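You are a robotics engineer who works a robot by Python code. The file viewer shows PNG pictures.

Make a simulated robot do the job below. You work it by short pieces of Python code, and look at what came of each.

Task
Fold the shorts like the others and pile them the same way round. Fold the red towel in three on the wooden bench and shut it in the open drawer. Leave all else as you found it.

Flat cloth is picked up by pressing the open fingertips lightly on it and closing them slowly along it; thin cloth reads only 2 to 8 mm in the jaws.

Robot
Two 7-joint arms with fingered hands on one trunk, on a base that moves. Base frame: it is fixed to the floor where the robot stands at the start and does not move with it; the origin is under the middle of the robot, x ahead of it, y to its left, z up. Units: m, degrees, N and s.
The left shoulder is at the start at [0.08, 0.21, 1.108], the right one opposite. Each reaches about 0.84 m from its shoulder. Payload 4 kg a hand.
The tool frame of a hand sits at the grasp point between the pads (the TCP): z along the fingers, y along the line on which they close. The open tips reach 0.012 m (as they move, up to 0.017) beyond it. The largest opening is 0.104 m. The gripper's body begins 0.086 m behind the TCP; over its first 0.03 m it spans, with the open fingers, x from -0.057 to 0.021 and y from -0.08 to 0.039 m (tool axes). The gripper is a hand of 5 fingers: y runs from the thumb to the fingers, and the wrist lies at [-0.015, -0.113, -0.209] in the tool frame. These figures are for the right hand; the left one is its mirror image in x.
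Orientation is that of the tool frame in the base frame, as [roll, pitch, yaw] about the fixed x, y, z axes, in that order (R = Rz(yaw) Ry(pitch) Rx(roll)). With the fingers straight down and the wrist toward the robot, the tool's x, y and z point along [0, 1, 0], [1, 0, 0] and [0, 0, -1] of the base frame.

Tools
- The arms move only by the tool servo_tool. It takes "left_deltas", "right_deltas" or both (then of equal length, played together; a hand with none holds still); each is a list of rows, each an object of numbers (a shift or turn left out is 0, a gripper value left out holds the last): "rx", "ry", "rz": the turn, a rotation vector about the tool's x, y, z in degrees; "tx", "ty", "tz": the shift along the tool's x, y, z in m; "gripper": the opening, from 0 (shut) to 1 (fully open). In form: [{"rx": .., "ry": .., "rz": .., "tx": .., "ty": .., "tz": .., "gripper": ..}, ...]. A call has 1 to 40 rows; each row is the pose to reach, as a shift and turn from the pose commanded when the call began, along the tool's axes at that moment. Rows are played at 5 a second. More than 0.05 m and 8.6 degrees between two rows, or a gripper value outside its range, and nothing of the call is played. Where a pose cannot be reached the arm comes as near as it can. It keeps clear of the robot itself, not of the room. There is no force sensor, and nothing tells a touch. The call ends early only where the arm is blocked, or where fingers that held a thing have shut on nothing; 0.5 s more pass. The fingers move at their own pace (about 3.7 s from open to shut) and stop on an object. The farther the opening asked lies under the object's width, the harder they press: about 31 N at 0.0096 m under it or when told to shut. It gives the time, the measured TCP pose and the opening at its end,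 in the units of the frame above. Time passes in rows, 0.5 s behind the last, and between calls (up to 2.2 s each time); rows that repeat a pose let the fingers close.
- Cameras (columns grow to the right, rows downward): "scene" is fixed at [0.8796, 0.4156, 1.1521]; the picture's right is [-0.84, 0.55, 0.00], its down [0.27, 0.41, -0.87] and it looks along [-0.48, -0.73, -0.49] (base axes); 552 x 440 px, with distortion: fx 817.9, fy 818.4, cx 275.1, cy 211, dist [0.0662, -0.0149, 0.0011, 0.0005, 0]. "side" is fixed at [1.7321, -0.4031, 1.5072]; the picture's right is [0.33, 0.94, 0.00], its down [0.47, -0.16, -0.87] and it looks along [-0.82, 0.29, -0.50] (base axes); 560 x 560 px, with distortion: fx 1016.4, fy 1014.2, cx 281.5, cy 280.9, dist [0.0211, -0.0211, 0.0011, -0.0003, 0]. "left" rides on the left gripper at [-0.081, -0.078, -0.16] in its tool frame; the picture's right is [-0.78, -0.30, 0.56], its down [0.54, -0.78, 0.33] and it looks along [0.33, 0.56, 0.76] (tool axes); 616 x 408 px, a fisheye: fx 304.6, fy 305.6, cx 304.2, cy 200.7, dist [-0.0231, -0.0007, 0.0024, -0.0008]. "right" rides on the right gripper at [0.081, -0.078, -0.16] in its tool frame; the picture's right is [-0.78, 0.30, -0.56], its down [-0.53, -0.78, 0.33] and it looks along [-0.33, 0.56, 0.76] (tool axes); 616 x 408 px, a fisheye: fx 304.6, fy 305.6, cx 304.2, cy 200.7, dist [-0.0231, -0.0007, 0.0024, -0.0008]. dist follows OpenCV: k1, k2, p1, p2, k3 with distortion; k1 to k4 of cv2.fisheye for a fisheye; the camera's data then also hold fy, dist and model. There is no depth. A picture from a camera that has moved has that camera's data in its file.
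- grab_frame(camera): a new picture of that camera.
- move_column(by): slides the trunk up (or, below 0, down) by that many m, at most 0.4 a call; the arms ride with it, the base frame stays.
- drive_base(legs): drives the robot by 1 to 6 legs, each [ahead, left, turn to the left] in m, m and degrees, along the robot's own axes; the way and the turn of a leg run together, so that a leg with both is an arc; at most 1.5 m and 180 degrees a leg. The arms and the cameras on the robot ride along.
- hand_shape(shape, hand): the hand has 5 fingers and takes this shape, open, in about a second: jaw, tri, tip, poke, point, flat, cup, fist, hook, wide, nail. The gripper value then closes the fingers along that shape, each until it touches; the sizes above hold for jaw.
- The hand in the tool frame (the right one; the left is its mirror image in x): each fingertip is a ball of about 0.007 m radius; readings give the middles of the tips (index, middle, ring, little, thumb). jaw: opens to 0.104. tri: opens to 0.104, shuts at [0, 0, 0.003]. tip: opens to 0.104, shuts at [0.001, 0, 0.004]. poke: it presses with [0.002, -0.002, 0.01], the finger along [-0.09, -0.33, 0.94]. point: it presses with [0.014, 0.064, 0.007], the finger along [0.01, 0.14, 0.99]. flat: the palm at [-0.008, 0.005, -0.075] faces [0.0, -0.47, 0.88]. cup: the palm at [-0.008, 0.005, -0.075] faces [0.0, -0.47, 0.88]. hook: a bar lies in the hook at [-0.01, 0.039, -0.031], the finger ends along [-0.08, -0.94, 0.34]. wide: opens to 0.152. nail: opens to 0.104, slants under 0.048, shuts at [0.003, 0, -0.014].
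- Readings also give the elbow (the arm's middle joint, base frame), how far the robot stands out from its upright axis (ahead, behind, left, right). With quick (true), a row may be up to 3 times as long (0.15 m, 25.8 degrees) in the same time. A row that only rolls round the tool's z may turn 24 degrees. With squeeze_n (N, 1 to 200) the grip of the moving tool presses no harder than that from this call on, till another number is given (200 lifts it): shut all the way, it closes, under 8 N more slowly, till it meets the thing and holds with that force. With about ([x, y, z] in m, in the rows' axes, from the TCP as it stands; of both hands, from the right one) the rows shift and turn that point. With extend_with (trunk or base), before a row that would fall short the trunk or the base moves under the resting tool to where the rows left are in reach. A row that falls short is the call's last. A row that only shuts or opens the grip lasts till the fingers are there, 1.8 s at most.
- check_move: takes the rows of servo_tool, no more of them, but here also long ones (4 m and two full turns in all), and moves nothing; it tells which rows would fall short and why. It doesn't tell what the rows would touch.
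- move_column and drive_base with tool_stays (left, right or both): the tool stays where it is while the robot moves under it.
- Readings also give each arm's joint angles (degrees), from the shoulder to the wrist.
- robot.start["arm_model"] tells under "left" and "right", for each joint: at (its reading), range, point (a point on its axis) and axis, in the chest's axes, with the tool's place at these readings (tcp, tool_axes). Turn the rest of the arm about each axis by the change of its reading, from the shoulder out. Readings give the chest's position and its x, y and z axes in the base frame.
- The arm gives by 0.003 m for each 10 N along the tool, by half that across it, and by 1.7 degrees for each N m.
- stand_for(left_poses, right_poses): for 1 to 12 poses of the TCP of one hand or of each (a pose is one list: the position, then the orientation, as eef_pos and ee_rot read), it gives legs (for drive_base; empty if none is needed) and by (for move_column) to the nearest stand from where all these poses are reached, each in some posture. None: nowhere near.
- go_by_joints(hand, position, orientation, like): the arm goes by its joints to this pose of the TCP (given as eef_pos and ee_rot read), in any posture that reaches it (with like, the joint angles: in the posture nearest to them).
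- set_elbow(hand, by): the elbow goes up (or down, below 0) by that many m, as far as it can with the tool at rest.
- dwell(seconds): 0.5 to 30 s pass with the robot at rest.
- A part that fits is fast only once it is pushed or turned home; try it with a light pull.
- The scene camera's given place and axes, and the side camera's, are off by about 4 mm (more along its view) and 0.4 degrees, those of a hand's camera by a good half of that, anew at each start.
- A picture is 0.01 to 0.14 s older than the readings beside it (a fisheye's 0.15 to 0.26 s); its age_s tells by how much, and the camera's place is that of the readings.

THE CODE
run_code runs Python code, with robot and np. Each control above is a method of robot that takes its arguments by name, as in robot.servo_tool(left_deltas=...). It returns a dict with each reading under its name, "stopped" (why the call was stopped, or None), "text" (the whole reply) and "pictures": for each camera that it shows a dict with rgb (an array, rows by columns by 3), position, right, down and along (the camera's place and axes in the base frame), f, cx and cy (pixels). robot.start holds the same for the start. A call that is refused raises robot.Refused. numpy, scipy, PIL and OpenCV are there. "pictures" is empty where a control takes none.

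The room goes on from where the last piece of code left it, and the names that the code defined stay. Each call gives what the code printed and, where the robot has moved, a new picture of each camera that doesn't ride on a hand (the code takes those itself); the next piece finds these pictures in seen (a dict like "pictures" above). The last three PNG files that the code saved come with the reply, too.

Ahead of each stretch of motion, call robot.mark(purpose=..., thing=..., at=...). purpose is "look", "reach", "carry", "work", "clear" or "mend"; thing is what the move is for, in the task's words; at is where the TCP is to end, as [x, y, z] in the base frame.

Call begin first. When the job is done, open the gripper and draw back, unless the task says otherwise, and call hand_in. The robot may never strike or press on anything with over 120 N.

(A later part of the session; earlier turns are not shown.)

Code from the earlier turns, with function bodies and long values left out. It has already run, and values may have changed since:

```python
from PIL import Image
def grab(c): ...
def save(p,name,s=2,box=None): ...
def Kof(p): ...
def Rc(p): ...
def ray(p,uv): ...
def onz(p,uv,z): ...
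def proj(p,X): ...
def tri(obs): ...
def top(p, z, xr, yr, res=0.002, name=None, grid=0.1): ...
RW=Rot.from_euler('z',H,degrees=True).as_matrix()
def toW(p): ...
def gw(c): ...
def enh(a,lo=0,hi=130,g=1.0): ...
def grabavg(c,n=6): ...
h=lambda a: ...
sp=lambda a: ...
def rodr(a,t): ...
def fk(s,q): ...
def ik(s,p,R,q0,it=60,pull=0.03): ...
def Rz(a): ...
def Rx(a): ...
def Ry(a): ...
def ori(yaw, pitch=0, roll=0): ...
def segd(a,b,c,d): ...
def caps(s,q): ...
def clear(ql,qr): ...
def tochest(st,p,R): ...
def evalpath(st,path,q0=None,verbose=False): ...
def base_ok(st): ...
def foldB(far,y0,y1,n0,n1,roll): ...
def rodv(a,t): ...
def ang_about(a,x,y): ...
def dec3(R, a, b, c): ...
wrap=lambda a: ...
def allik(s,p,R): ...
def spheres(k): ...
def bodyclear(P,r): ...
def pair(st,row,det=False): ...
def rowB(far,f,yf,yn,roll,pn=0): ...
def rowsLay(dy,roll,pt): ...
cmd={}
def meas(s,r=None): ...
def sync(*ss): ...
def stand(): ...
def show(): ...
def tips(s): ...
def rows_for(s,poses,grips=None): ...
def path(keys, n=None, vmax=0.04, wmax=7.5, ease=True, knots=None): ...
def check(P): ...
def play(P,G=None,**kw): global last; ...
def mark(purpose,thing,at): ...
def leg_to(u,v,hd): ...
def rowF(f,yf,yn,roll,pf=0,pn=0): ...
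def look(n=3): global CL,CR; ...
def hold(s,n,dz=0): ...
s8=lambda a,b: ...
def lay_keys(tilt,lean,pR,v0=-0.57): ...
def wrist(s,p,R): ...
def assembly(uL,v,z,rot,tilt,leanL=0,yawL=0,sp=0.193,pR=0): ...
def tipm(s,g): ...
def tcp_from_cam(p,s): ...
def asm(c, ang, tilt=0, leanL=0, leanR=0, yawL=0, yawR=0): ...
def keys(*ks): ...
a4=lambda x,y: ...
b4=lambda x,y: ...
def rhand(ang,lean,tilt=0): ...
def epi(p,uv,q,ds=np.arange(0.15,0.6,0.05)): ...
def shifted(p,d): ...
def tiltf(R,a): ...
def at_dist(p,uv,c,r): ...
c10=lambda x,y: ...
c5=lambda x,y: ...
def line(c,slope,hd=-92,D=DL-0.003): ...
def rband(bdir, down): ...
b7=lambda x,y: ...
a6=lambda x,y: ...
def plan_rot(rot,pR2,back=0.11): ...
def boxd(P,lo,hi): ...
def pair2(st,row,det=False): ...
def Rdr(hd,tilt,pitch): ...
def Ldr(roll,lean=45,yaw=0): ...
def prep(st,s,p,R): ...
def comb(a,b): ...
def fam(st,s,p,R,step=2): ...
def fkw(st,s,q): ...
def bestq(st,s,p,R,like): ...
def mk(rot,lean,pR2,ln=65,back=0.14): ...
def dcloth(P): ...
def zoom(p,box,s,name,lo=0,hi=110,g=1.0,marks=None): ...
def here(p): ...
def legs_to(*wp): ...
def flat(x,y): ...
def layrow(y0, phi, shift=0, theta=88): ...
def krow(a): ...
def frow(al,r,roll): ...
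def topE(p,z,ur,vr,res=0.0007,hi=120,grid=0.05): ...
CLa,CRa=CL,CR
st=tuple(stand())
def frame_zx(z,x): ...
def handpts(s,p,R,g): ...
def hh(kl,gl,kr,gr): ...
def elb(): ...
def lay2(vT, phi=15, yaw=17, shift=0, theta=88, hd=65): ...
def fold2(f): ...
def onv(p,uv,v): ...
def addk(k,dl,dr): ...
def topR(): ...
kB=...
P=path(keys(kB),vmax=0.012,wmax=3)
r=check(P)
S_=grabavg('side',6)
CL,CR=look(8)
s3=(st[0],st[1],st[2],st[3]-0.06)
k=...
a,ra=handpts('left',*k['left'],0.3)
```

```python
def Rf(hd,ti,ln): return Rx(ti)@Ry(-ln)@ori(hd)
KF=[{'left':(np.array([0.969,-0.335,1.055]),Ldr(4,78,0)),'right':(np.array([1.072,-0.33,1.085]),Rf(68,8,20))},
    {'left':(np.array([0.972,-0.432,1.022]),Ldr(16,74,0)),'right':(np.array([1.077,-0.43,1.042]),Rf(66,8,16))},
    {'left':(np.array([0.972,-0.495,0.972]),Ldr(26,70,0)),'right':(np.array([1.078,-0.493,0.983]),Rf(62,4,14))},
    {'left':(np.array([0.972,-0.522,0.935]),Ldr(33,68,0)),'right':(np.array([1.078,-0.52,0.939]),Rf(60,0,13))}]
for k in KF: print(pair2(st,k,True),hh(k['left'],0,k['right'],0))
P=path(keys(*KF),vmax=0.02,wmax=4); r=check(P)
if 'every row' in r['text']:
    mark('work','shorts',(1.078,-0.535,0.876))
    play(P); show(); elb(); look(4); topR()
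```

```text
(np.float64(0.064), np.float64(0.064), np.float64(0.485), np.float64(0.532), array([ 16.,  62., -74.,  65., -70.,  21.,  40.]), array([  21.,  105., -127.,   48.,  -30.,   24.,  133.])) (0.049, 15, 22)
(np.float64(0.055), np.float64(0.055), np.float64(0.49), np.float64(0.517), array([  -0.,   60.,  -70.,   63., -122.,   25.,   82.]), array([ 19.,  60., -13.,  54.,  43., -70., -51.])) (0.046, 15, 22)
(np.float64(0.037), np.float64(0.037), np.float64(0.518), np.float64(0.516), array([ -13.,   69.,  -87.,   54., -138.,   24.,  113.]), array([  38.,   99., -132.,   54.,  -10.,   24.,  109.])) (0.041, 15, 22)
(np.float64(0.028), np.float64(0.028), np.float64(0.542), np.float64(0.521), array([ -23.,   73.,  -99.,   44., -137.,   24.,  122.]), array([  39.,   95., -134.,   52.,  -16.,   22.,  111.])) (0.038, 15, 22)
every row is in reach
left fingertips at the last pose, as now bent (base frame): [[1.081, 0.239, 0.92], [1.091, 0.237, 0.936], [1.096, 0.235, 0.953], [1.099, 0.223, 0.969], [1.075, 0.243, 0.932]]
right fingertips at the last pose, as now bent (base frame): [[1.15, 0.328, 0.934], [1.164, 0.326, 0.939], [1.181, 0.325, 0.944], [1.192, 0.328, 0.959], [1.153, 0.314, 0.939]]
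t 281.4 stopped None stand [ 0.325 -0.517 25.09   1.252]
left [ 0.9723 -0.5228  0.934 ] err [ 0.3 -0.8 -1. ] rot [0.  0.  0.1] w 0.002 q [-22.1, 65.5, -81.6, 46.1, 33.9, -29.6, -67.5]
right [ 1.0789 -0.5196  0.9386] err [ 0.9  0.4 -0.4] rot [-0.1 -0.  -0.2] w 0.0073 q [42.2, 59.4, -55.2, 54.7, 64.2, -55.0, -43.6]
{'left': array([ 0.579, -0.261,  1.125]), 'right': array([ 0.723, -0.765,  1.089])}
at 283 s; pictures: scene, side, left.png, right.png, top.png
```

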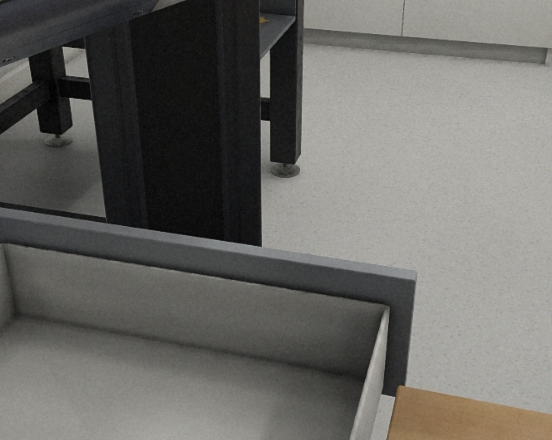

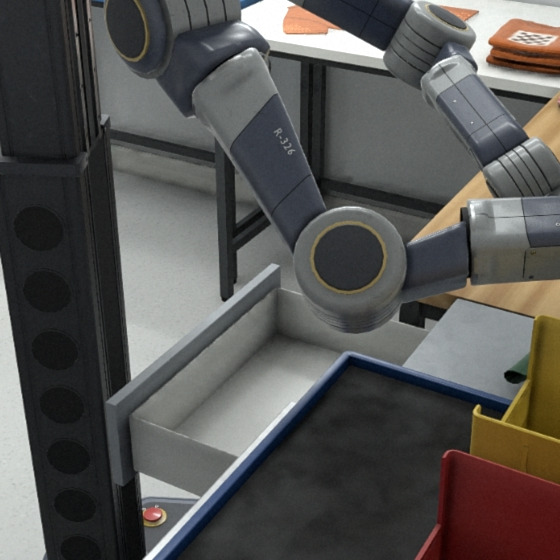

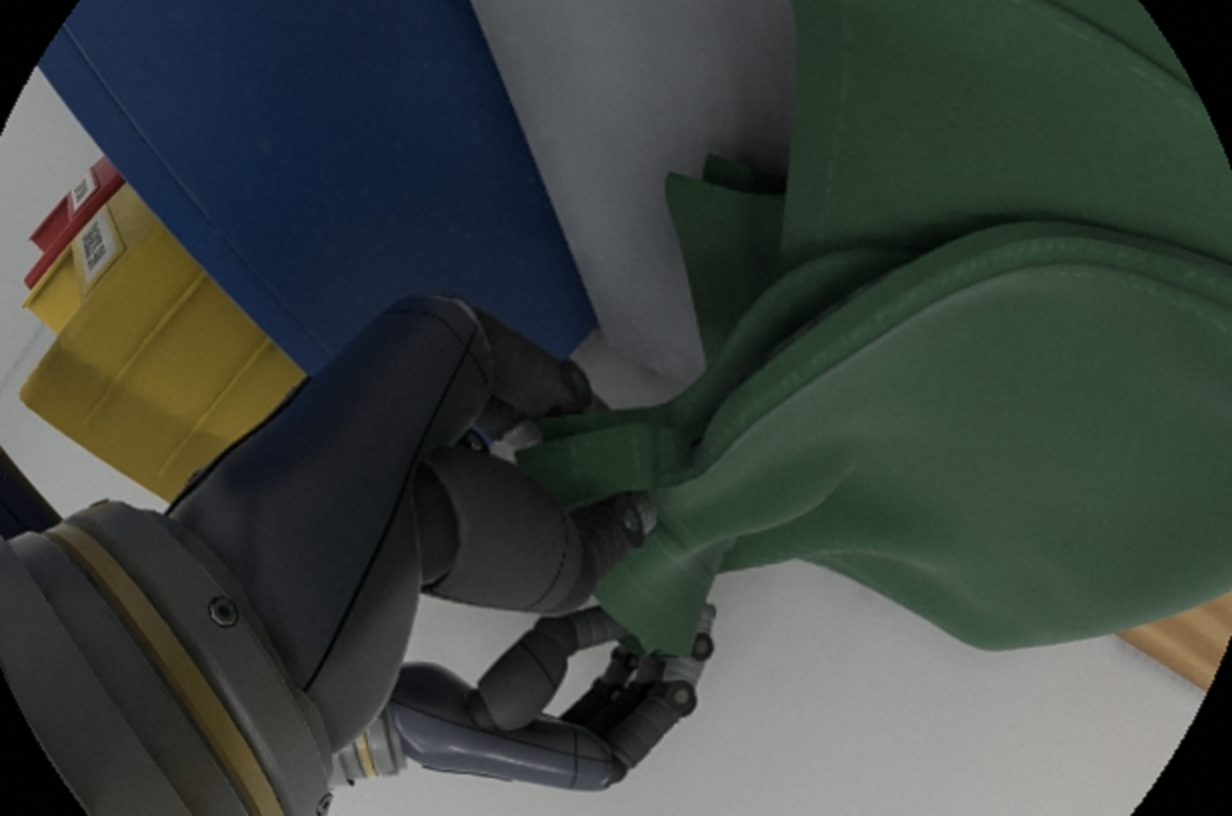

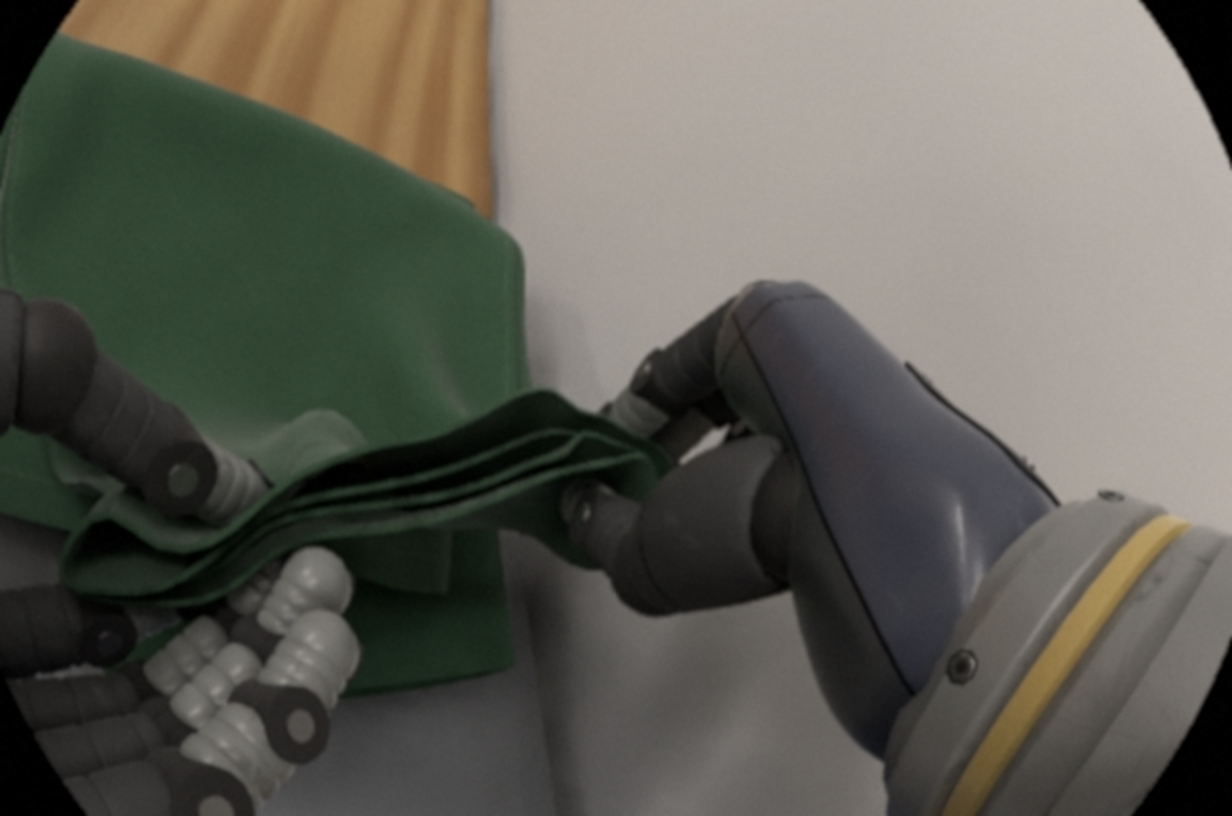

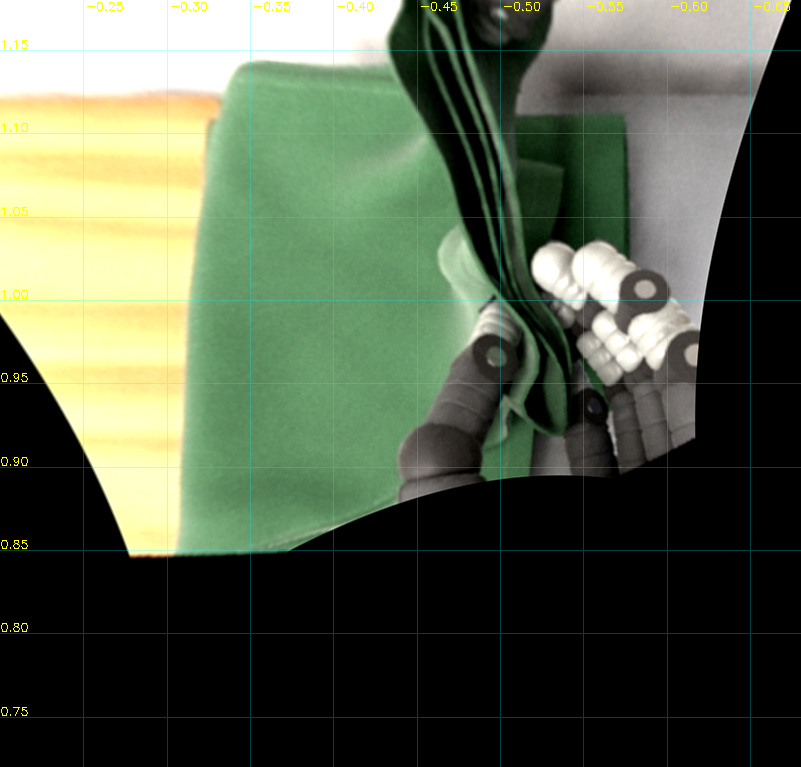

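```python
S_=gw('side')
for uv in [(22,398),(55,333),(25,305),(80,296),(125,185)]: print(uv,[onv(CL,h(uv),v_) for v_ in (-0.72,-0.74)])
for uv in [(535,317),(473,408),(528,380)]: print(uv,[onv(S_,uv,v_) for v_ in (-0.72,-0.74,-0.76,-0.85)])
print(tri([(CLa,h((540,143))),(CL,h((22,398)))]),tri([(CLa,h((655,113))),(CL,h((305,378)))]))
print(wrist('right',*cmd['right']))
```

```text
(22, 398) [array([ 0.874, -0.72 ,  1.07 ]), array([ 0.88 , -0.74 ,  1.078])]
(55, 333) [array([ 0.869, -0.72 ,  1.037]), array([ 0.875, -0.74 ,  1.042])]
(25, 305) [array([ 0.849, -0.72 ,  1.037]), array([ 0.854, -0.74 ,  1.042])]
(80, 296) [array([ 0.868, -0.72 ,  1.017]), array([ 0.874, -0.74 ,  1.021])]
(125, 185) [array([ 0.85 , -0.72 ,  0.971]), array([ 0.854, -0.74 ,  0.971])]
(535, 317) [array([ 0.872, -0.72 ,  1.068]), array([ 0.877, -0.74 ,  1.08 ]), array([ 0.881, -0.76 ,  1.093]), array([ 0.903, -0.85 ,  1.148])]
(473, 408) [array([ 0.829, -0.72 ,  0.959]), array([ 0.835, -0.74 ,  0.975]), array([ 0.841, -0.76 ,  0.99 ]), array([ 0.868, -0.85 ,  1.058])]
(528, 380) [array([ 0.874, -0.72 ,  1.006]), array([ 0.878, -0.74 ,  1.02 ]), array([ 0.883, -0.76 ,  1.034]), array([ 0.905, -0.85 ,  1.096])]
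(array([ 0.8648, -0.4666,  1.0302]), [0.0804, 0.0804]) (array([ 1.1536, -0.8782,  0.9593]), [0.0353, 0.0353])
[ 0.974734   -0.61959292  1.13068303]
at 283 s; pictures: none, as the robot has not moved
```

```python
BIN=((0.87,-1.3,0),(1.2,-0.728,1.08)); BLUE=((0.70,-1.3,0),(1.2,-0.713,0.972))
def famob(st,s,p,R,other=None,step=1):
    k=allik(s,*tochest(st,p,R))
    if k is None: print('none'); return
    Rb=Rz(st[2]); o=np.array([st[0],st[1],st[3]]); W=Rb@k['W']+o; S=Rb@k['S']+o
    t=np.linspace(0,1,12)[:,None]
    for i in np.argsort(k['q'][:,2])[::step]:
        if k['q'][i][5]>0: continue
        E=Rb@k['E'][i]+o; fa=E+(W-E)*t; r_=np.linspace(0.055,0.045,12)
        c_=min((boxd(fa,*BIN)-r_).min(),(boxd(fa,*BLUE)-r_).min())
        co=None
        if other is not None:
            al=np.vstack([fa,S+(E-S)*t]); co=round(float((np.linalg.norm(al[:,None]-other[0][None],axis=-1)-0.05-other[1][None]).min()),3)
        print(k['q'][i].round(),E.round(3),round(float(c_),3),co)
kl=(np.array([0.972,-0.545,0.873]),Ldr(33,68,0)); a,ra=handpts('left',*kl,0.3)
EL=np.array([0.56,-0.3,1.06]); WL=wrist('left',*kl); a=np.vstack([a,EL+(WL-EL)*np.linspace(0,1,6)[:,None]]); ra=np.r_[ra,[0.05]*6]
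for hd,ti,ln in [(60,0,13),(55,-10,10),(40,-8,8)]:
    kr=(np.array([1.078,-0.545,0.877]),Rf(hd,ti,ln)); print(hd,ti,ln,hh(kl,0.3,kr,0.3),wrist('right',*kr).round(3)); famob(s3,'right',*kr,(a,ra),2)
```

```text
60 0 13 (0.04, 15, 22) [ 0.975 -0.645  1.069]
[  46.   89. -120.   53.  141.  -26.  -59.] [ 0.758 -0.796  1.199] -0.004 0.109
[  49.   83. -106.   53.  118.  -32.  -50.] [ 0.75  -0.81   1.161] -0.018 0.109
[ 50.  76. -92.  53. 101. -39. -46.] [ 0.74  -0.813  1.12 ] -0.036 0.109
[ 49.  69. -78.  53.  86. -46. -45.] [ 0.73  -0.804  1.08 ] -0.042 0.105
[ 46.  62. -62.  53.  73. -53. -47.] [ 0.72  -0.785  1.044] -0.033 0.097
[ 41.  56. -45.  53.  60. -59. -51.] [ 0.712 -0.755  1.015] -0.019 0.087
[ 34.  52. -27.  53.  48. -65. -55.] [ 0.706 -0.719  0.995] -0.032 0.072
[ 26.  50.  -7.  53.  36. -70. -61.] [ 0.702 -0.678  0.985] -0.018 0.056
[ 16.  51.  13.  53.  24. -73. -67.] [ 0.7   -0.636  0.987] 0.023 0.039
[  8.  53.  33.  53.  11. -75. -74.] [ 0.701 -0.596  1.   ] 0.032 0.015
[  2.  58.  51.  53.  -1. -76. -82.] [ 0.705 -0.561  1.023] 0.032 -0.011
[ -2.  64.  67.  53. -14. -75. -89.] [ 0.712 -0.534  1.055] 0.032 -0.02
[ -4.  71.  82.  53. -26. -73. -96.] [ 0.72  -0.517  1.093] 0.032 -0.007
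[  -5.   78.   97.   53.  -38.  -69. -102.] [ 0.729 -0.511  1.133] 0.032 0.021
[  -3.   85.  111.   53.  -51.  -64. -108.] [ 0.739 -0.517  1.174] 0.032 0.051
[   0.   91.  125.   53.  -63.  -58. -112.] [ 0.749 -0.534  1.211] 0.032 0.08
[   5.   96.  140.   53.  -75.  -51. -115.] [ 0.758 -0.561  1.242] 0.032 0.104
55 -10 10 (0.044, 15, 21) [ 0.977 -0.604  1.086]
[  37.   96. -133.   52.  136.  -26.  -40.] [ 0.77  -0.751  1.239] 0.043 0.119
[  41.   91. -118.   52.  114.  -32.  -32.] [ 0.766 -0.775  1.205] 0.025 0.119
[  44.   84. -104.   52.   97.  -39.  -28.] [ 0.76  -0.789  1.166] 0.004 0.119
[ 45.  77. -90.  52.  83. -46. -28.] [ 0.752 -0.791  1.125] -0.015 0.114
[ 44.  70. -75.  52.  70. -52. -31.] [ 0.743 -0.782  1.085] -0.022 0.105
[ 41.  63. -60.  52.  57. -59. -34.] [ 0.733 -0.762  1.05 ] -0.01 0.092
[ 36.  58. -43.  52.  45. -64. -39.] [ 0.724 -0.733  1.021] -0.006 0.078
[ 29.  54. -25.  52.  33. -69. -45.] [ 0.715 -0.697  1.002] -0.021 0.061
[ 20.  52.  -5.  52.  21. -72. -52.] [ 0.708 -0.657  0.993] 0.005 0.04
[ 11.  53.  15.  52.   9. -74. -59.] [ 0.704 -0.615  0.996] 0.046 0.016
[  3.  56.  34.  52.  -3. -74. -67.] [ 0.702 -0.576  1.01 ] 0.072 -0.008
[ -3.  60.  51.  52. -16. -73. -74.] [ 0.702 -0.541  1.034] 0.072 -0.026
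[ -7.  67.  67.  52. -28. -70. -81.] [ 0.706 -0.515  1.066] 0.072 -0.023
[ -9.  73.  83.  52. -40. -67. -87.] [ 0.711 -0.498  1.104] 0.072 -0.002
[ -9.  80.  97.  52. -52. -61. -92.] [ 0.719 -0.493  1.145] 0.072 0.026
[ -7.  87. 111.  52. -64. -55. -97.] [ 0.728 -0.499  1.186] 0.072 0.054
[  -4.   93.  125.   52.  -76.  -49. -100.] [ 0.738 -0.516  1.223] 0.072 0.08
[   1.   99.  140.   52.  -90.  -42. -101.] [ 0.747 -0.543  1.253] 0.072 0.101
40 -8 8 (0.04, 15, 21) [ 0.962 -0.591  1.081]
[  35.  100. -140.   58.  123.  -18.   -7.] [ 0.77  -0.738  1.259] 0.054 0.104
[  40.   94. -125.   58.  101.  -25.    1.] [ 0.767 -0.768  1.226] 0.035 0.104
[  44.   87. -111.   58.   86.  -33.    2.] [ 0.761 -0.789  1.186] 0.015 0.104
[ 46.  80. -98.  58.  74. -40.  -0.] [ 0.753 -0.798  1.142] -0.006 0.102
[ 46.  72. -84.  58.  63. -47.  -4.] [ 0.742 -0.794  1.098] -0.017 0.097
[ 44.  65. -69.  58.  52. -54. -10.] [ 0.731 -0.779  1.058] -0.009 0.088
[ 40.  58. -53.  58.  42. -59. -16.] [ 0.719 -0.752  1.023] -0.004 0.075
[ 33.  53. -35.  58.  31. -64. -23.] [ 0.708 -0.717  0.997] -0.03 0.059
[ 24.  49. -15.  58.  20. -67. -31.] [ 0.699 -0.675  0.982] -0.016 0.041
[ 14.  49.   6.  58.   9. -69. -39.] [ 0.692 -0.631  0.98 ] 0.028 0.018
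[  4.  51.  26.  58.  -2. -70. -47.] [ 0.687 -0.587  0.989] 0.073 -0.003
[ -4.  55.  45.  58. -13. -69. -55.] [ 0.686 -0.547  1.01 ] 0.082 -0.028
[ -9.  61.  62.  58. -24. -66. -63.] [ 0.688 -0.514  1.041] 0.082 -0.037
[-12.  69.  77.  58. -35. -62. -70.] [ 0.693 -0.49   1.079] 0.082 -0.022
[-13.  76.  91.  58. -46. -57. -77.] [ 0.701 -0.478  1.122] 0.082 0.005
[-12.  84. 105.  58. -56. -52. -83.] [ 0.711 -0.479  1.166] 0.082 0.033
[ -9.  91. 119.  58. -67. -45. -88.] [ 0.722 -0.491  1.208] 0.082 0.059
[ -4.  97. 133.  58. -78. -37. -91.] [ 0.734 -0.515  1.244] 0.082 0.081
at 283 s; pictures: none, as the robot has not moved
```

```python
print('now'); famob(st,'right',*cmd['right'],None,2)
for hd,ti,ln,v_,z_ in [(52,-14,12,-0.538,0.905),(50,-20,12,-0.54,0.89)]:
    kr=(np.array([1.078,v_,z_]),Rf(hd,ti,ln)); kl=(np.array([0.972,-0.545,0.877]),Ldr(28,70,0)); print(hd,ti,ln,hh(kl,0.3,kr,0.3),wrist('right',*kr).round(3),pair2(st,{'left':kl,'right':kr},True)); famob(st,'right',*kr,None,2)
```

```text
now
[  43.   89. -119.   52.  136.  -26.  -54.] [ 0.764 -0.782  1.258] 0.058 None
[  46.   83. -105.   52.  115.  -32.  -45.] [ 0.756 -0.796  1.219] 0.045 None
[ 47.  76. -91.  52.  97. -38. -42.] [ 0.747 -0.799  1.178] 0.028 None
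[ 46.  69. -76.  52.  83. -45. -42.] [ 0.737 -0.79   1.139] 0.01 None
[ 43.  62. -61.  52.  70. -52. -44.] [ 0.726 -0.77   1.103] -0.0 None
[ 38.  56. -44.  52.  58. -59. -48.] [ 0.717 -0.741  1.075] 0.003 None
[ 31.  52. -25.  52.  46. -64. -53.] [ 0.709 -0.705  1.056] 0.018 None
[ 22.  51.  -6.  52.  34. -69. -59.] [ 0.703 -0.665  1.047] 0.034 None
[ 13.  51.  14.  52.  22. -72. -65.] [ 0.7   -0.623  1.049] 0.056 None
[  5.  54.  34.  52.   9. -74. -72.] [ 0.699 -0.584  1.063] 0.07 None
[ -1.  59.  52.  52.  -3. -74. -80.] [ 0.701 -0.549  1.087] 0.07 None
[ -5.  65.  68.  52. -15. -73. -87.] [ 0.706 -0.523  1.118] 0.07 None
[ -7.  72.  83.  52. -28. -70. -94.] [ 0.714 -0.506  1.156] 0.07 None
[  -7.   79.   97.   52.  -40.  -67. -100.] [ 0.723 -0.5    1.196] 0.07 None
[  -5.   85.  111.   52.  -52.  -62. -106.] [ 0.733 -0.506  1.237] 0.07 None
[  -2.   92.  126.   52.  -64.  -56. -110.] [ 0.743 -0.523  1.273] 0.07 None
[   3.   97.  140.   52.  -76.  -49. -113.] [ 0.753 -0.55   1.304] 0.07 None
52 -14 12 (0.052, 15, 21) [ 0.965 -0.58   1.112] (np.float64(0.048), np.float64(0.054), np.float64(0.568), np.float64(0.52), array([ -33.,   55.,  -58.,   31., -151.,   17.,   97.]), array([  35.,   92., -133.,   53.,  -65.,   22.,  159.]))
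[  35.   92. -133.   53.  115.  -22.  -21.] [ 0.776 -0.739  1.279] 0.079 None
[  37.   90. -126.   53.  105.  -25.  -18.] [ 0.774 -0.752  1.263] 0.072 None
[  40.   83. -112.   53.   89.  -33.  -16.] [ 0.767 -0.771  1.226] 0.054 None
[ 42.  77. -98.  53.  76. -40. -18.] [ 0.757 -0.779  1.186] 0.033 None
[ 42.  70. -83.  53.  64. -46. -21.] [ 0.746 -0.776  1.146] 0.017 None
[ 40.  63. -68.  53.  53. -52. -26.] [ 0.733 -0.761  1.108] 0.011 None
[ 36.  57. -52.  53.  42. -57. -32.] [ 0.72  -0.737  1.077] 0.019 None
[ 30.  52. -34.  53.  31. -62. -39.] [ 0.708 -0.704  1.054] 0.027 None
[ 22.  49. -14.  53.  20. -65. -46.] [ 0.697 -0.665  1.041] 0.029 None
[ 12.  48.   7.  53.   9. -66. -53.] [ 0.689 -0.624  1.039] 0.057 None
[  3.  50.  27.  53.  -3. -67. -61.] [ 0.685 -0.583  1.048] 0.094 None
[ -4.  55.  46.  53. -14. -66. -69.] [ 0.684 -0.546  1.068] 0.1 None
[ -9.  60.  63.  53. -25. -63. -76.] [ 0.686 -0.516  1.097] 0.1 None
[-12.  67.  78.  53. -36. -60. -83.] [ 0.692 -0.494  1.132] 0.1 None
[-12.  74.  93.  53. -47. -55. -89.] [ 0.701 -0.483  1.172] 0.1 None
[-11.  81. 107.  53. -58. -49. -95.] [ 0.713 -0.483  1.212] 0.1 None
[ -8.  88. 121.  53. -70. -43. -99.] [ 0.725 -0.495  1.25 ] 0.1 None
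[  -4.   93.  135.   53.  -82.  -36. -102.] [ 0.738 -0.517  1.284] 0.1 None
50 -20 12 (0.047, 15, 21) [ 0.962 -0.558  1.099] (np.float64(0.043), np.float64(0.043), np.float64(0.568), np.float64(0.524), array([ -34.,   54.,  -49.,   31., -153.,   18.,   91.]), array([-14.,  73.,  94.,  51., -55., -49., -85.]))
[  29.   93. -140.   51.  108.  -23.  -10.] [ 0.781 -0.709  1.282] 0.093 None
[  34.   88. -125.   51.   92.  -29.   -7.] [ 0.777 -0.737  1.252] 0.075 None
[  37.   82. -111.   51.   78.  -36.   -8.] [ 0.771 -0.755  1.216] 0.053 None
[ 39.  75. -97.  51.  66. -43. -12.] [ 0.761 -0.763  1.177] 0.034 None
[ 39.  68. -83.  51.  55. -49. -16.] [ 0.748 -0.76   1.138] 0.02 None
[ 37.  61. -67.  51.  44. -54. -22.] [ 0.734 -0.746  1.102] 0.02 None
[ 33.  56. -51.  51.  33. -58. -28.] [ 0.72  -0.722  1.072] 0.034 None
[ 27.  51. -32.  51.  22. -61. -35.] [ 0.706 -0.69   1.051] 0.027 None
[ 18.  48. -13.  51.  11. -63. -43.] [ 0.694 -0.653  1.039] 0.035 None
[  9.  48.   8.  51.   0. -64. -51.] [ 0.685 -0.613  1.037] 0.066 None
[  0.  50.  28.  51. -11. -63. -58.] [ 0.679 -0.573  1.047] 0.105 None
[ -7.  54.  47.  51. -22. -62. -66.] [ 0.677 -0.538  1.067] 0.119 None
[-11.  60.  64.  51. -33. -58. -73.] [ 0.679 -0.508  1.095] 0.119 None
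[-14.  67.  79.  51. -44. -54. -79.] [ 0.685 -0.487  1.13 ] 0.119 None
[-14.  73.  94.  51. -55. -49. -85.] [ 0.695 -0.477  1.168] 0.119 None
[-13.  80. 108.  51. -66. -43. -90.] [ 0.707 -0.477  1.208] 0.119 None
[-10.  86. 122.  51. -78. -36. -93.] [ 0.72  -0.489  1.244] 0.119 None
[ -5.  92. 137.  51. -91. -30. -94.] [ 0.735 -0.51   1.276] 0.119 None
at 283 s; pictures: none, as the robot has not moved
```

```python
last=robot.set_elbow(hand='right',by=0.15); elb(); show()
kE={'left':(np.array([0.972,-0.546,0.876]),Ldr(32,70,0)),'right':(np.array([1.077,-0.542,0.888]),Rf(52,-16,12))}
print(pair2(st,kE,True),hh(kE['left'],0.3,kE['right'],0.3))
P=path(keys(kE),vmax=0.012,wmax=3); r=check(P)
if 'every row' in r['text'] and (RW.T@np.array(last['right_elbow']))[2]>1.2:
    play(P); show(); elb(); look(4); topR()
```

```text
{'left': array([ 0.578, -0.26 ,  1.124]), 'right': array([ 0.76 , -0.796,  1.241])}
t 284.6 stopped None stand [ 0.325 -0.517 25.09   1.251]
left [ 0.972  -0.5226  0.9341] err [ 0.  -0.6 -0.9] rot [0.  0.  0.1] w 0.002 q [-22.0, 65.5, -81.6, 46.4, 33.9, -29.8, -67.4]
right [ 1.0787 -0.5202  0.9388] err [ 0.7 -0.2 -0.2] rot [-0.1  0.1 -0.1] w 0.0073 q [45.4, 86.7, -112.2, 54.8, 122.4, -27.9, -46.2]
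(np.float64(0.042), np.float64(0.042), np.float64(0.57), np.float64(0.524), array([ -33.,   58.,  -65.,   29., -153.,   19.,  104.]), array([-12.,  73.,  94.,  51., -49., -52., -89.])) (0.046, 15, 21)
every row is in reach
left fingertips at the last pose, as now bent (base frame): [[1.098, 0.22, 0.861], [1.106, 0.219, 0.878], [1.111, 0.217, 0.895], [1.113, 0.205, 0.91], [1.09, 0.225, 0.872]]
right fingertips at the last pose, as now bent (base frame): [[1.167, 0.31, 0.88], [1.181, 0.308, 0.887], [1.195, 0.305, 0.895], [1.204, 0.309, 0.911], [1.167, 0.297, 0.887]]
t 287.1 stopped None stand [ 0.325 -0.517 25.09   1.251]
left [ 0.9723 -0.5465  0.8752] err [ 0.3 -0.5 -0.8] rot [0.  0.2 0.3] w 0.002 q [-30.7, 60.7, -79.7, 32.4, 26.9, -18.8, -62.7]
right [ 1.0776 -0.5421  0.8877] err [ 0.6 -0.1 -0.3] rot [0.2 0.1 0.1] w 0.0036 q [35.3, 90.6, -131.3, 53.6, 105.0, -22.8, -14.7]
{'left': array([ 0.568, -0.3  ,  1.102]), 'right': array([ 0.778, -0.743,  1.268])}
at 287 s; pictures: scene, side, left.png, right.png, top.png
```

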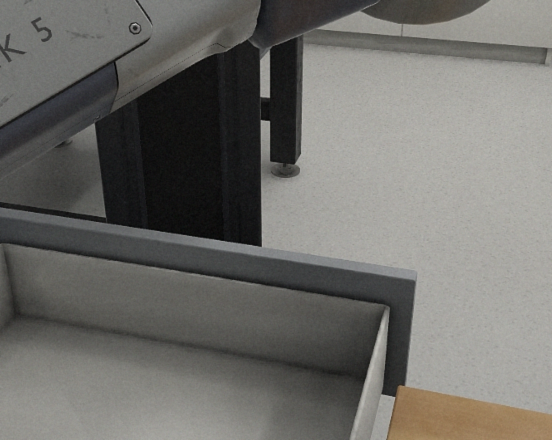

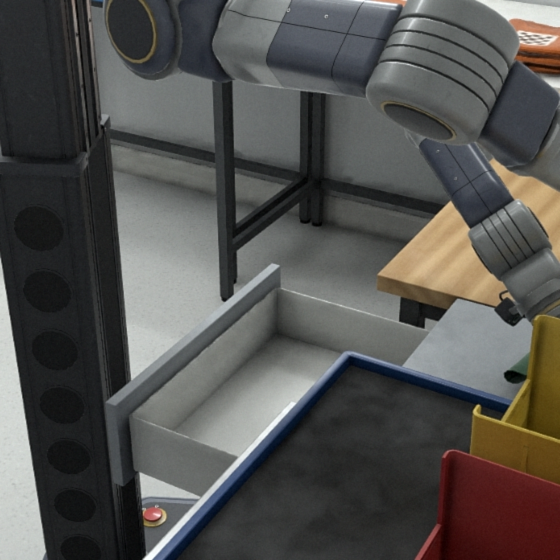

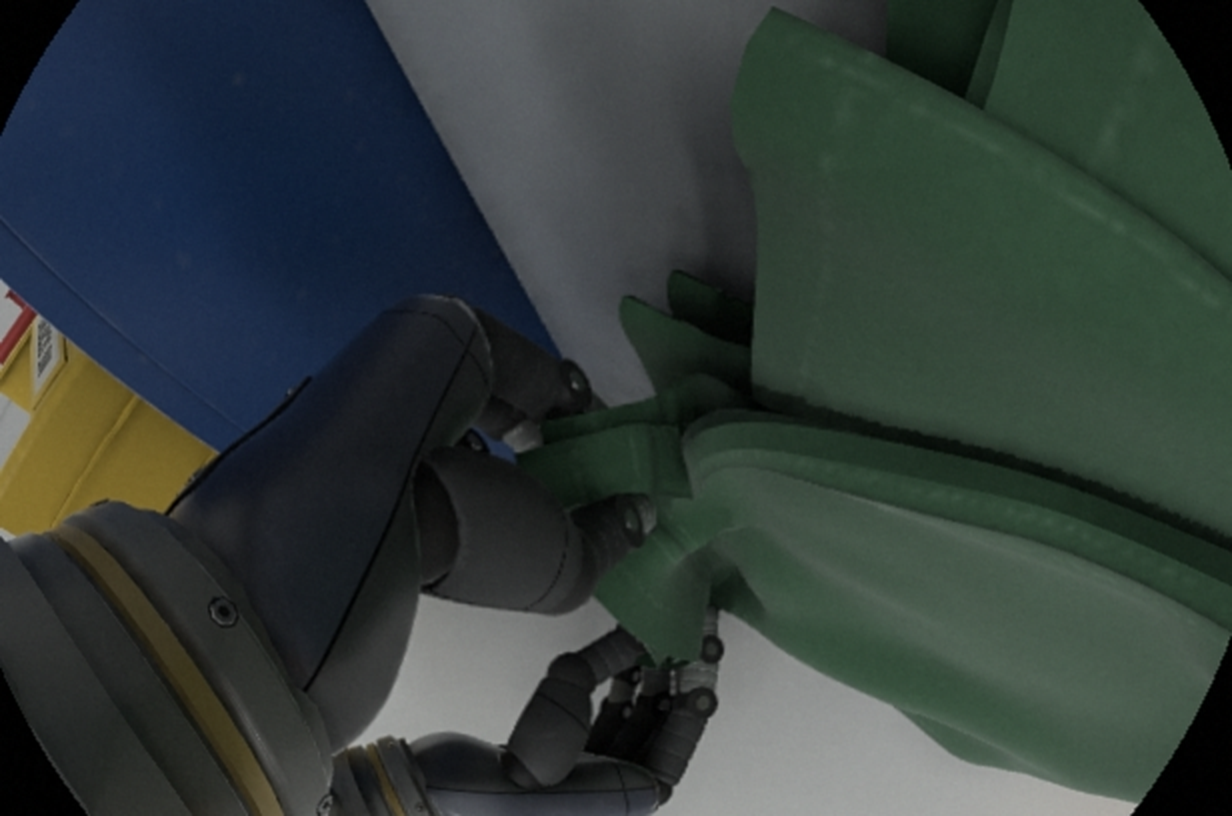

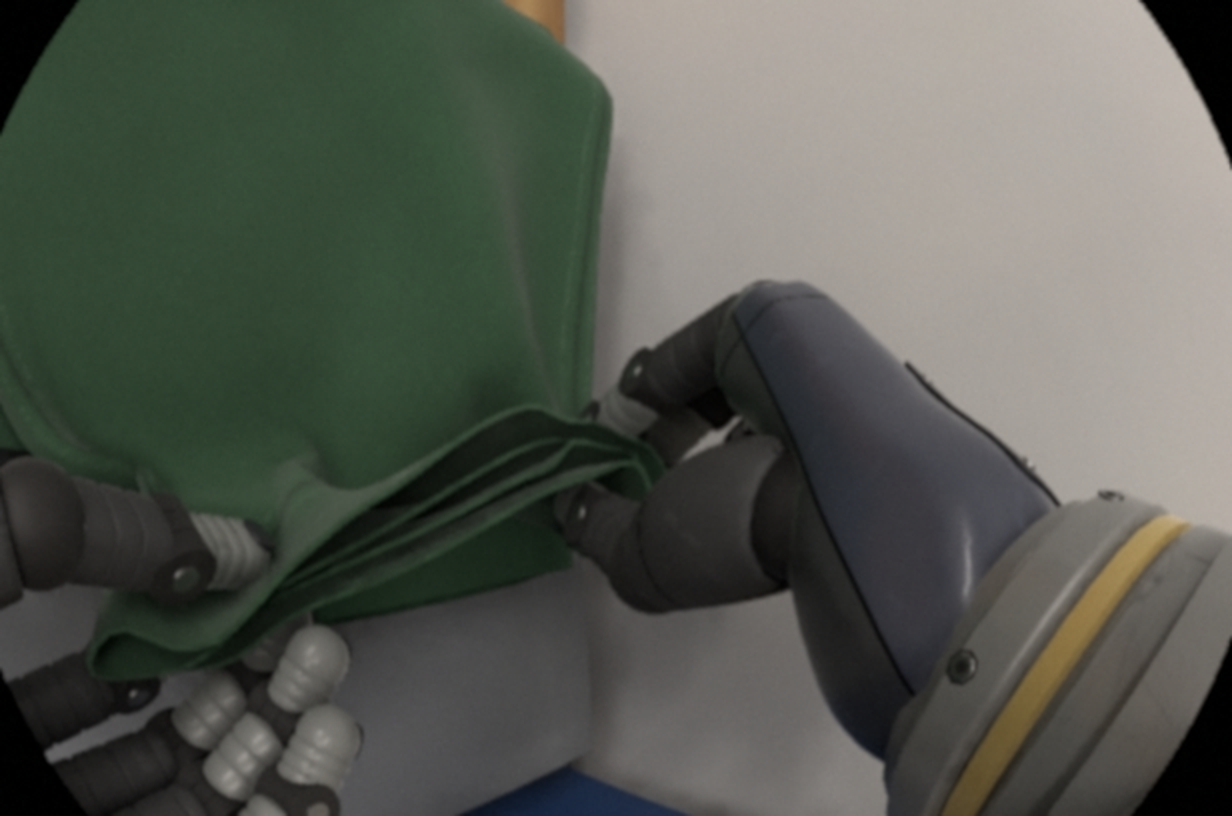

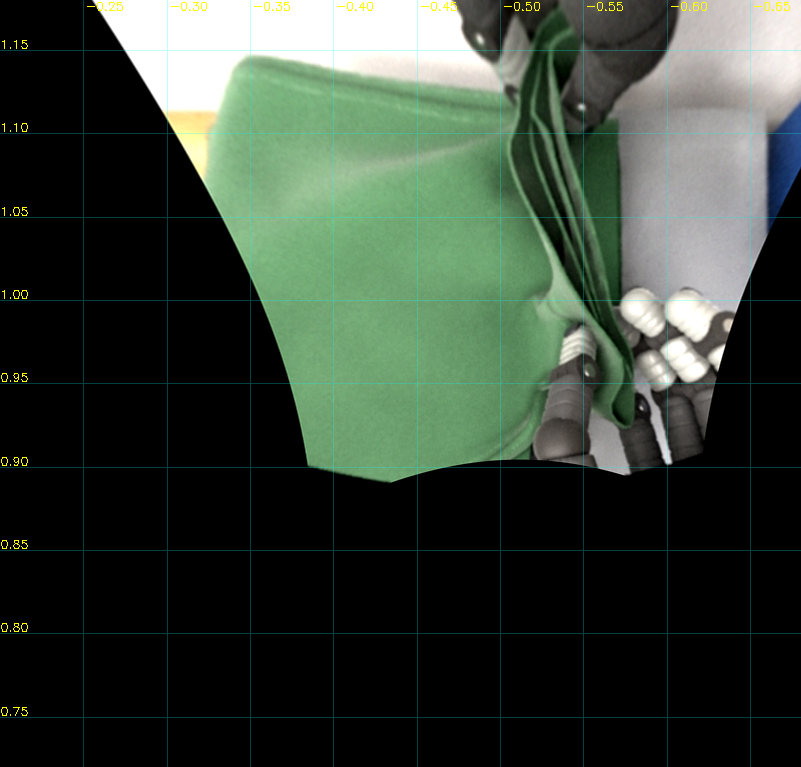

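```python
pl,Rl=cmd['left']; pr,Rr=cmd['right']
P1=path({'left':[(pl,Rl)],'right':[(pr+[-0.006,-0.008,0.002],Rr)]},n=5,ease=False)
c0=dict(cmd); cmd['left']=P1['left'][-1]; cmd['right']=P1['right'][-1]
P2=path({'left':[(pl-0.065*Rl[:,2]+[0,0,0.004],Rl),((0.84,-0.46,1.02),Ldr(30,55,5))],'right':[(pr+[-0.012,-0.01,0.06],Rr),((1.02,-0.52,1.05),Rf(45,-8,5))]},vmax=0.025,wmax=4)
cmd.update(c0); P={s:P1[s]+P2[s] for s in P1}
print([hh(a,0.3,b_,0.3)[0] for a,b_ in zip(P['left'],P['right'])]); r=check(P)
if 'every row' in r['text']:
    mark('clear','shorts',(1.02,-0.52,1.05))
    n=len(P['left']); play(P,{'left':[0.1,0.2,0.3]+[0.33]*(n-3),'right':[0.1,0.2]+[0.27]*(n-2)}); show(); elb(); look(5); topR()
```

```text
[0.045, 0.043, 0.042, 0.041, 0.039, 0.049, 0.069, 0.092, 0.107, 0.116, 0.122, 0.126, 0.127, 0.125, 0.121, 0.117, 0.115]
every row is in reach
left fingertips at the last pose, as now bent (base frame): [[0.941, 0.197, 1.004], [0.951, 0.201, 1.02], [0.957, 0.203, 1.036], [0.965, 0.195, 1.053], [0.933, 0.203, 1.016]]
right fingertips at the last pose, as now bent (base frame): [[1.106, 0.291, 1.043], [1.124, 0.285, 1.048], [1.14, 0.279, 1.053], [1.153, 0.281, 1.068], [1.108, 0.276, 1.049]]
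t 292.7 stopped None stand [ 0.325 -0.517 25.09   1.252]
left [ 0.8393 -0.4606  1.0192] err [-0.7 -0.6 -0.8] rot [-0.1 -0.1  0.1] w 0.0343 q [-4.4, 61.0, -72.0, 90.0, 29.4, -70.5, -55.6]
right [ 1.0204 -0.5199  1.0495] err [ 0.4  0.1 -0.5] rot [ 0.1  0.  -0.1] w 0.0294 q [43.7, 69.0, -56.5, 74.7, 52.0, -78.2, -6.1]
{'left': array([ 0.544, -0.185,  1.101]), 'right': array([ 0.743, -0.778,  1.134])}
at 293 s; pictures: scene, side, left.png, right.png, top.png
```

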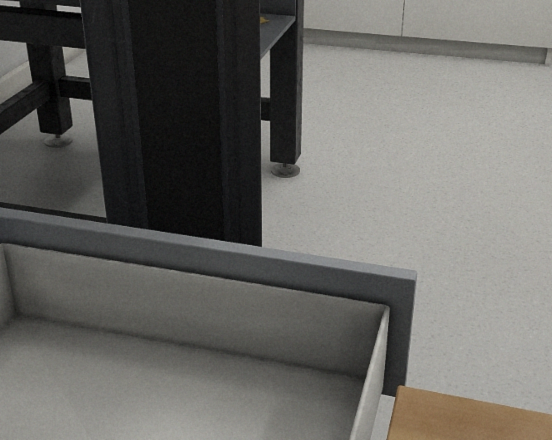

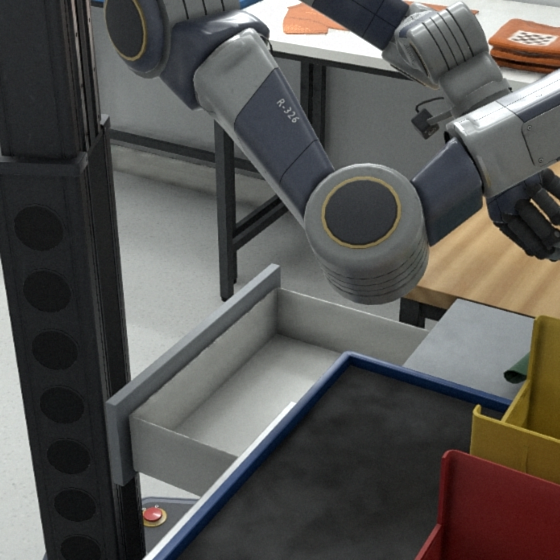

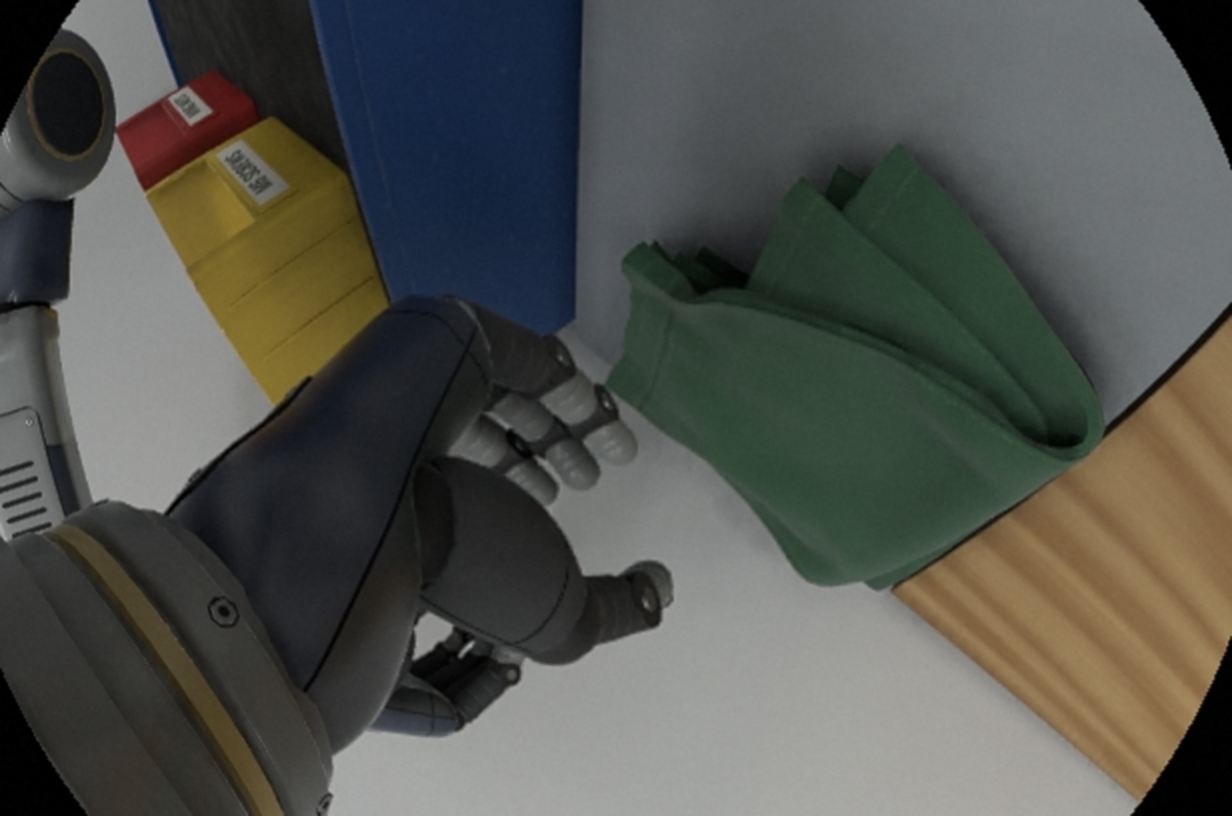

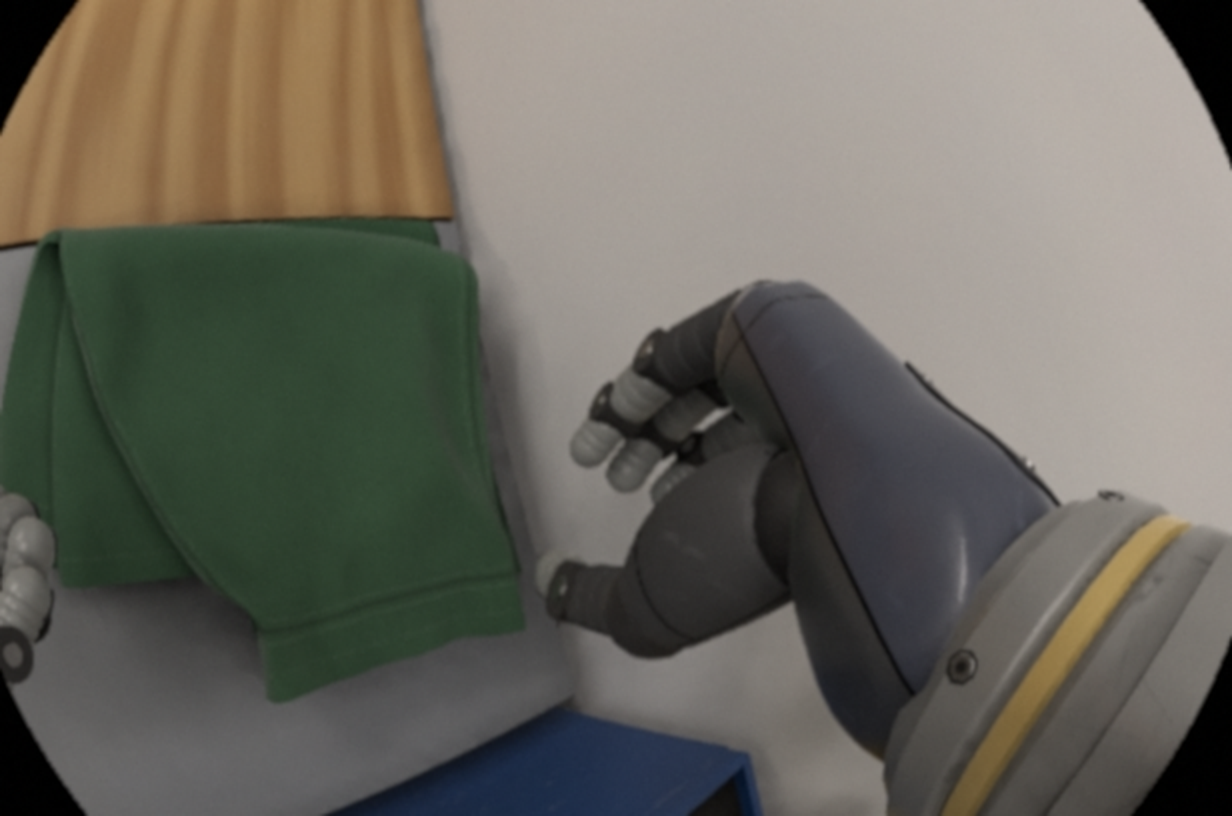

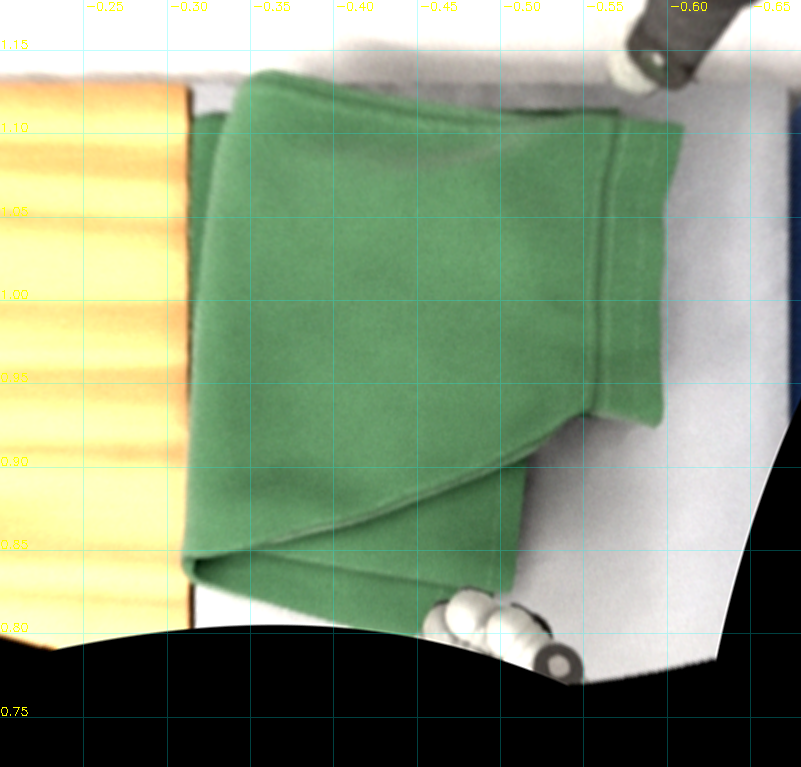

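```python
CL,CR=look(8)
zl=zoom(CL,(290,60,570,310),4,'left.png',15,110)
zr=zoom(CR,(0,100,280,360),4,'right.png',15,110)
print('waist outer',tri([(CL,h((625,262))),(CR,h((276,700)))]))
print('waist centre',tri([(CL,h((610,383))),(CR,h((523,627)))]))
print('upper hem',tri([(CL,h((803,180))),(CR,h((65,585)))]))
print('fold far',tri([(CL,h((812,582))),(CR,h((468,262)))]))
print('fold near top',tri([(CL,h((1075,457))),(CR,h((58,235)))]))
print('pile corner',tri([(CL,h((880,590))),(CR,h((432,222)))]))
```

```text
waist outer (array([ 0.9268, -0.5893,  0.8649]), [0.0005, 0.0005])
waist centre (array([ 1.104 , -0.6079,  0.8449]), [0.0005, 0.0005])
upper hem (array([ 0.8253, -0.5059,  0.8376]), [0.0, 0.0])
fold far (array([ 1.1201, -0.3606,  0.8633]), [0.0038, 0.0038])
fold near top (array([ 0.8459, -0.3192,  0.8566]), [0.001, 0.001])
pile corner (array([ 1.1204, -0.3088,  0.8274]), [0.0013, 0.0013])
at 293 s; pictures: left.png, right.png
```

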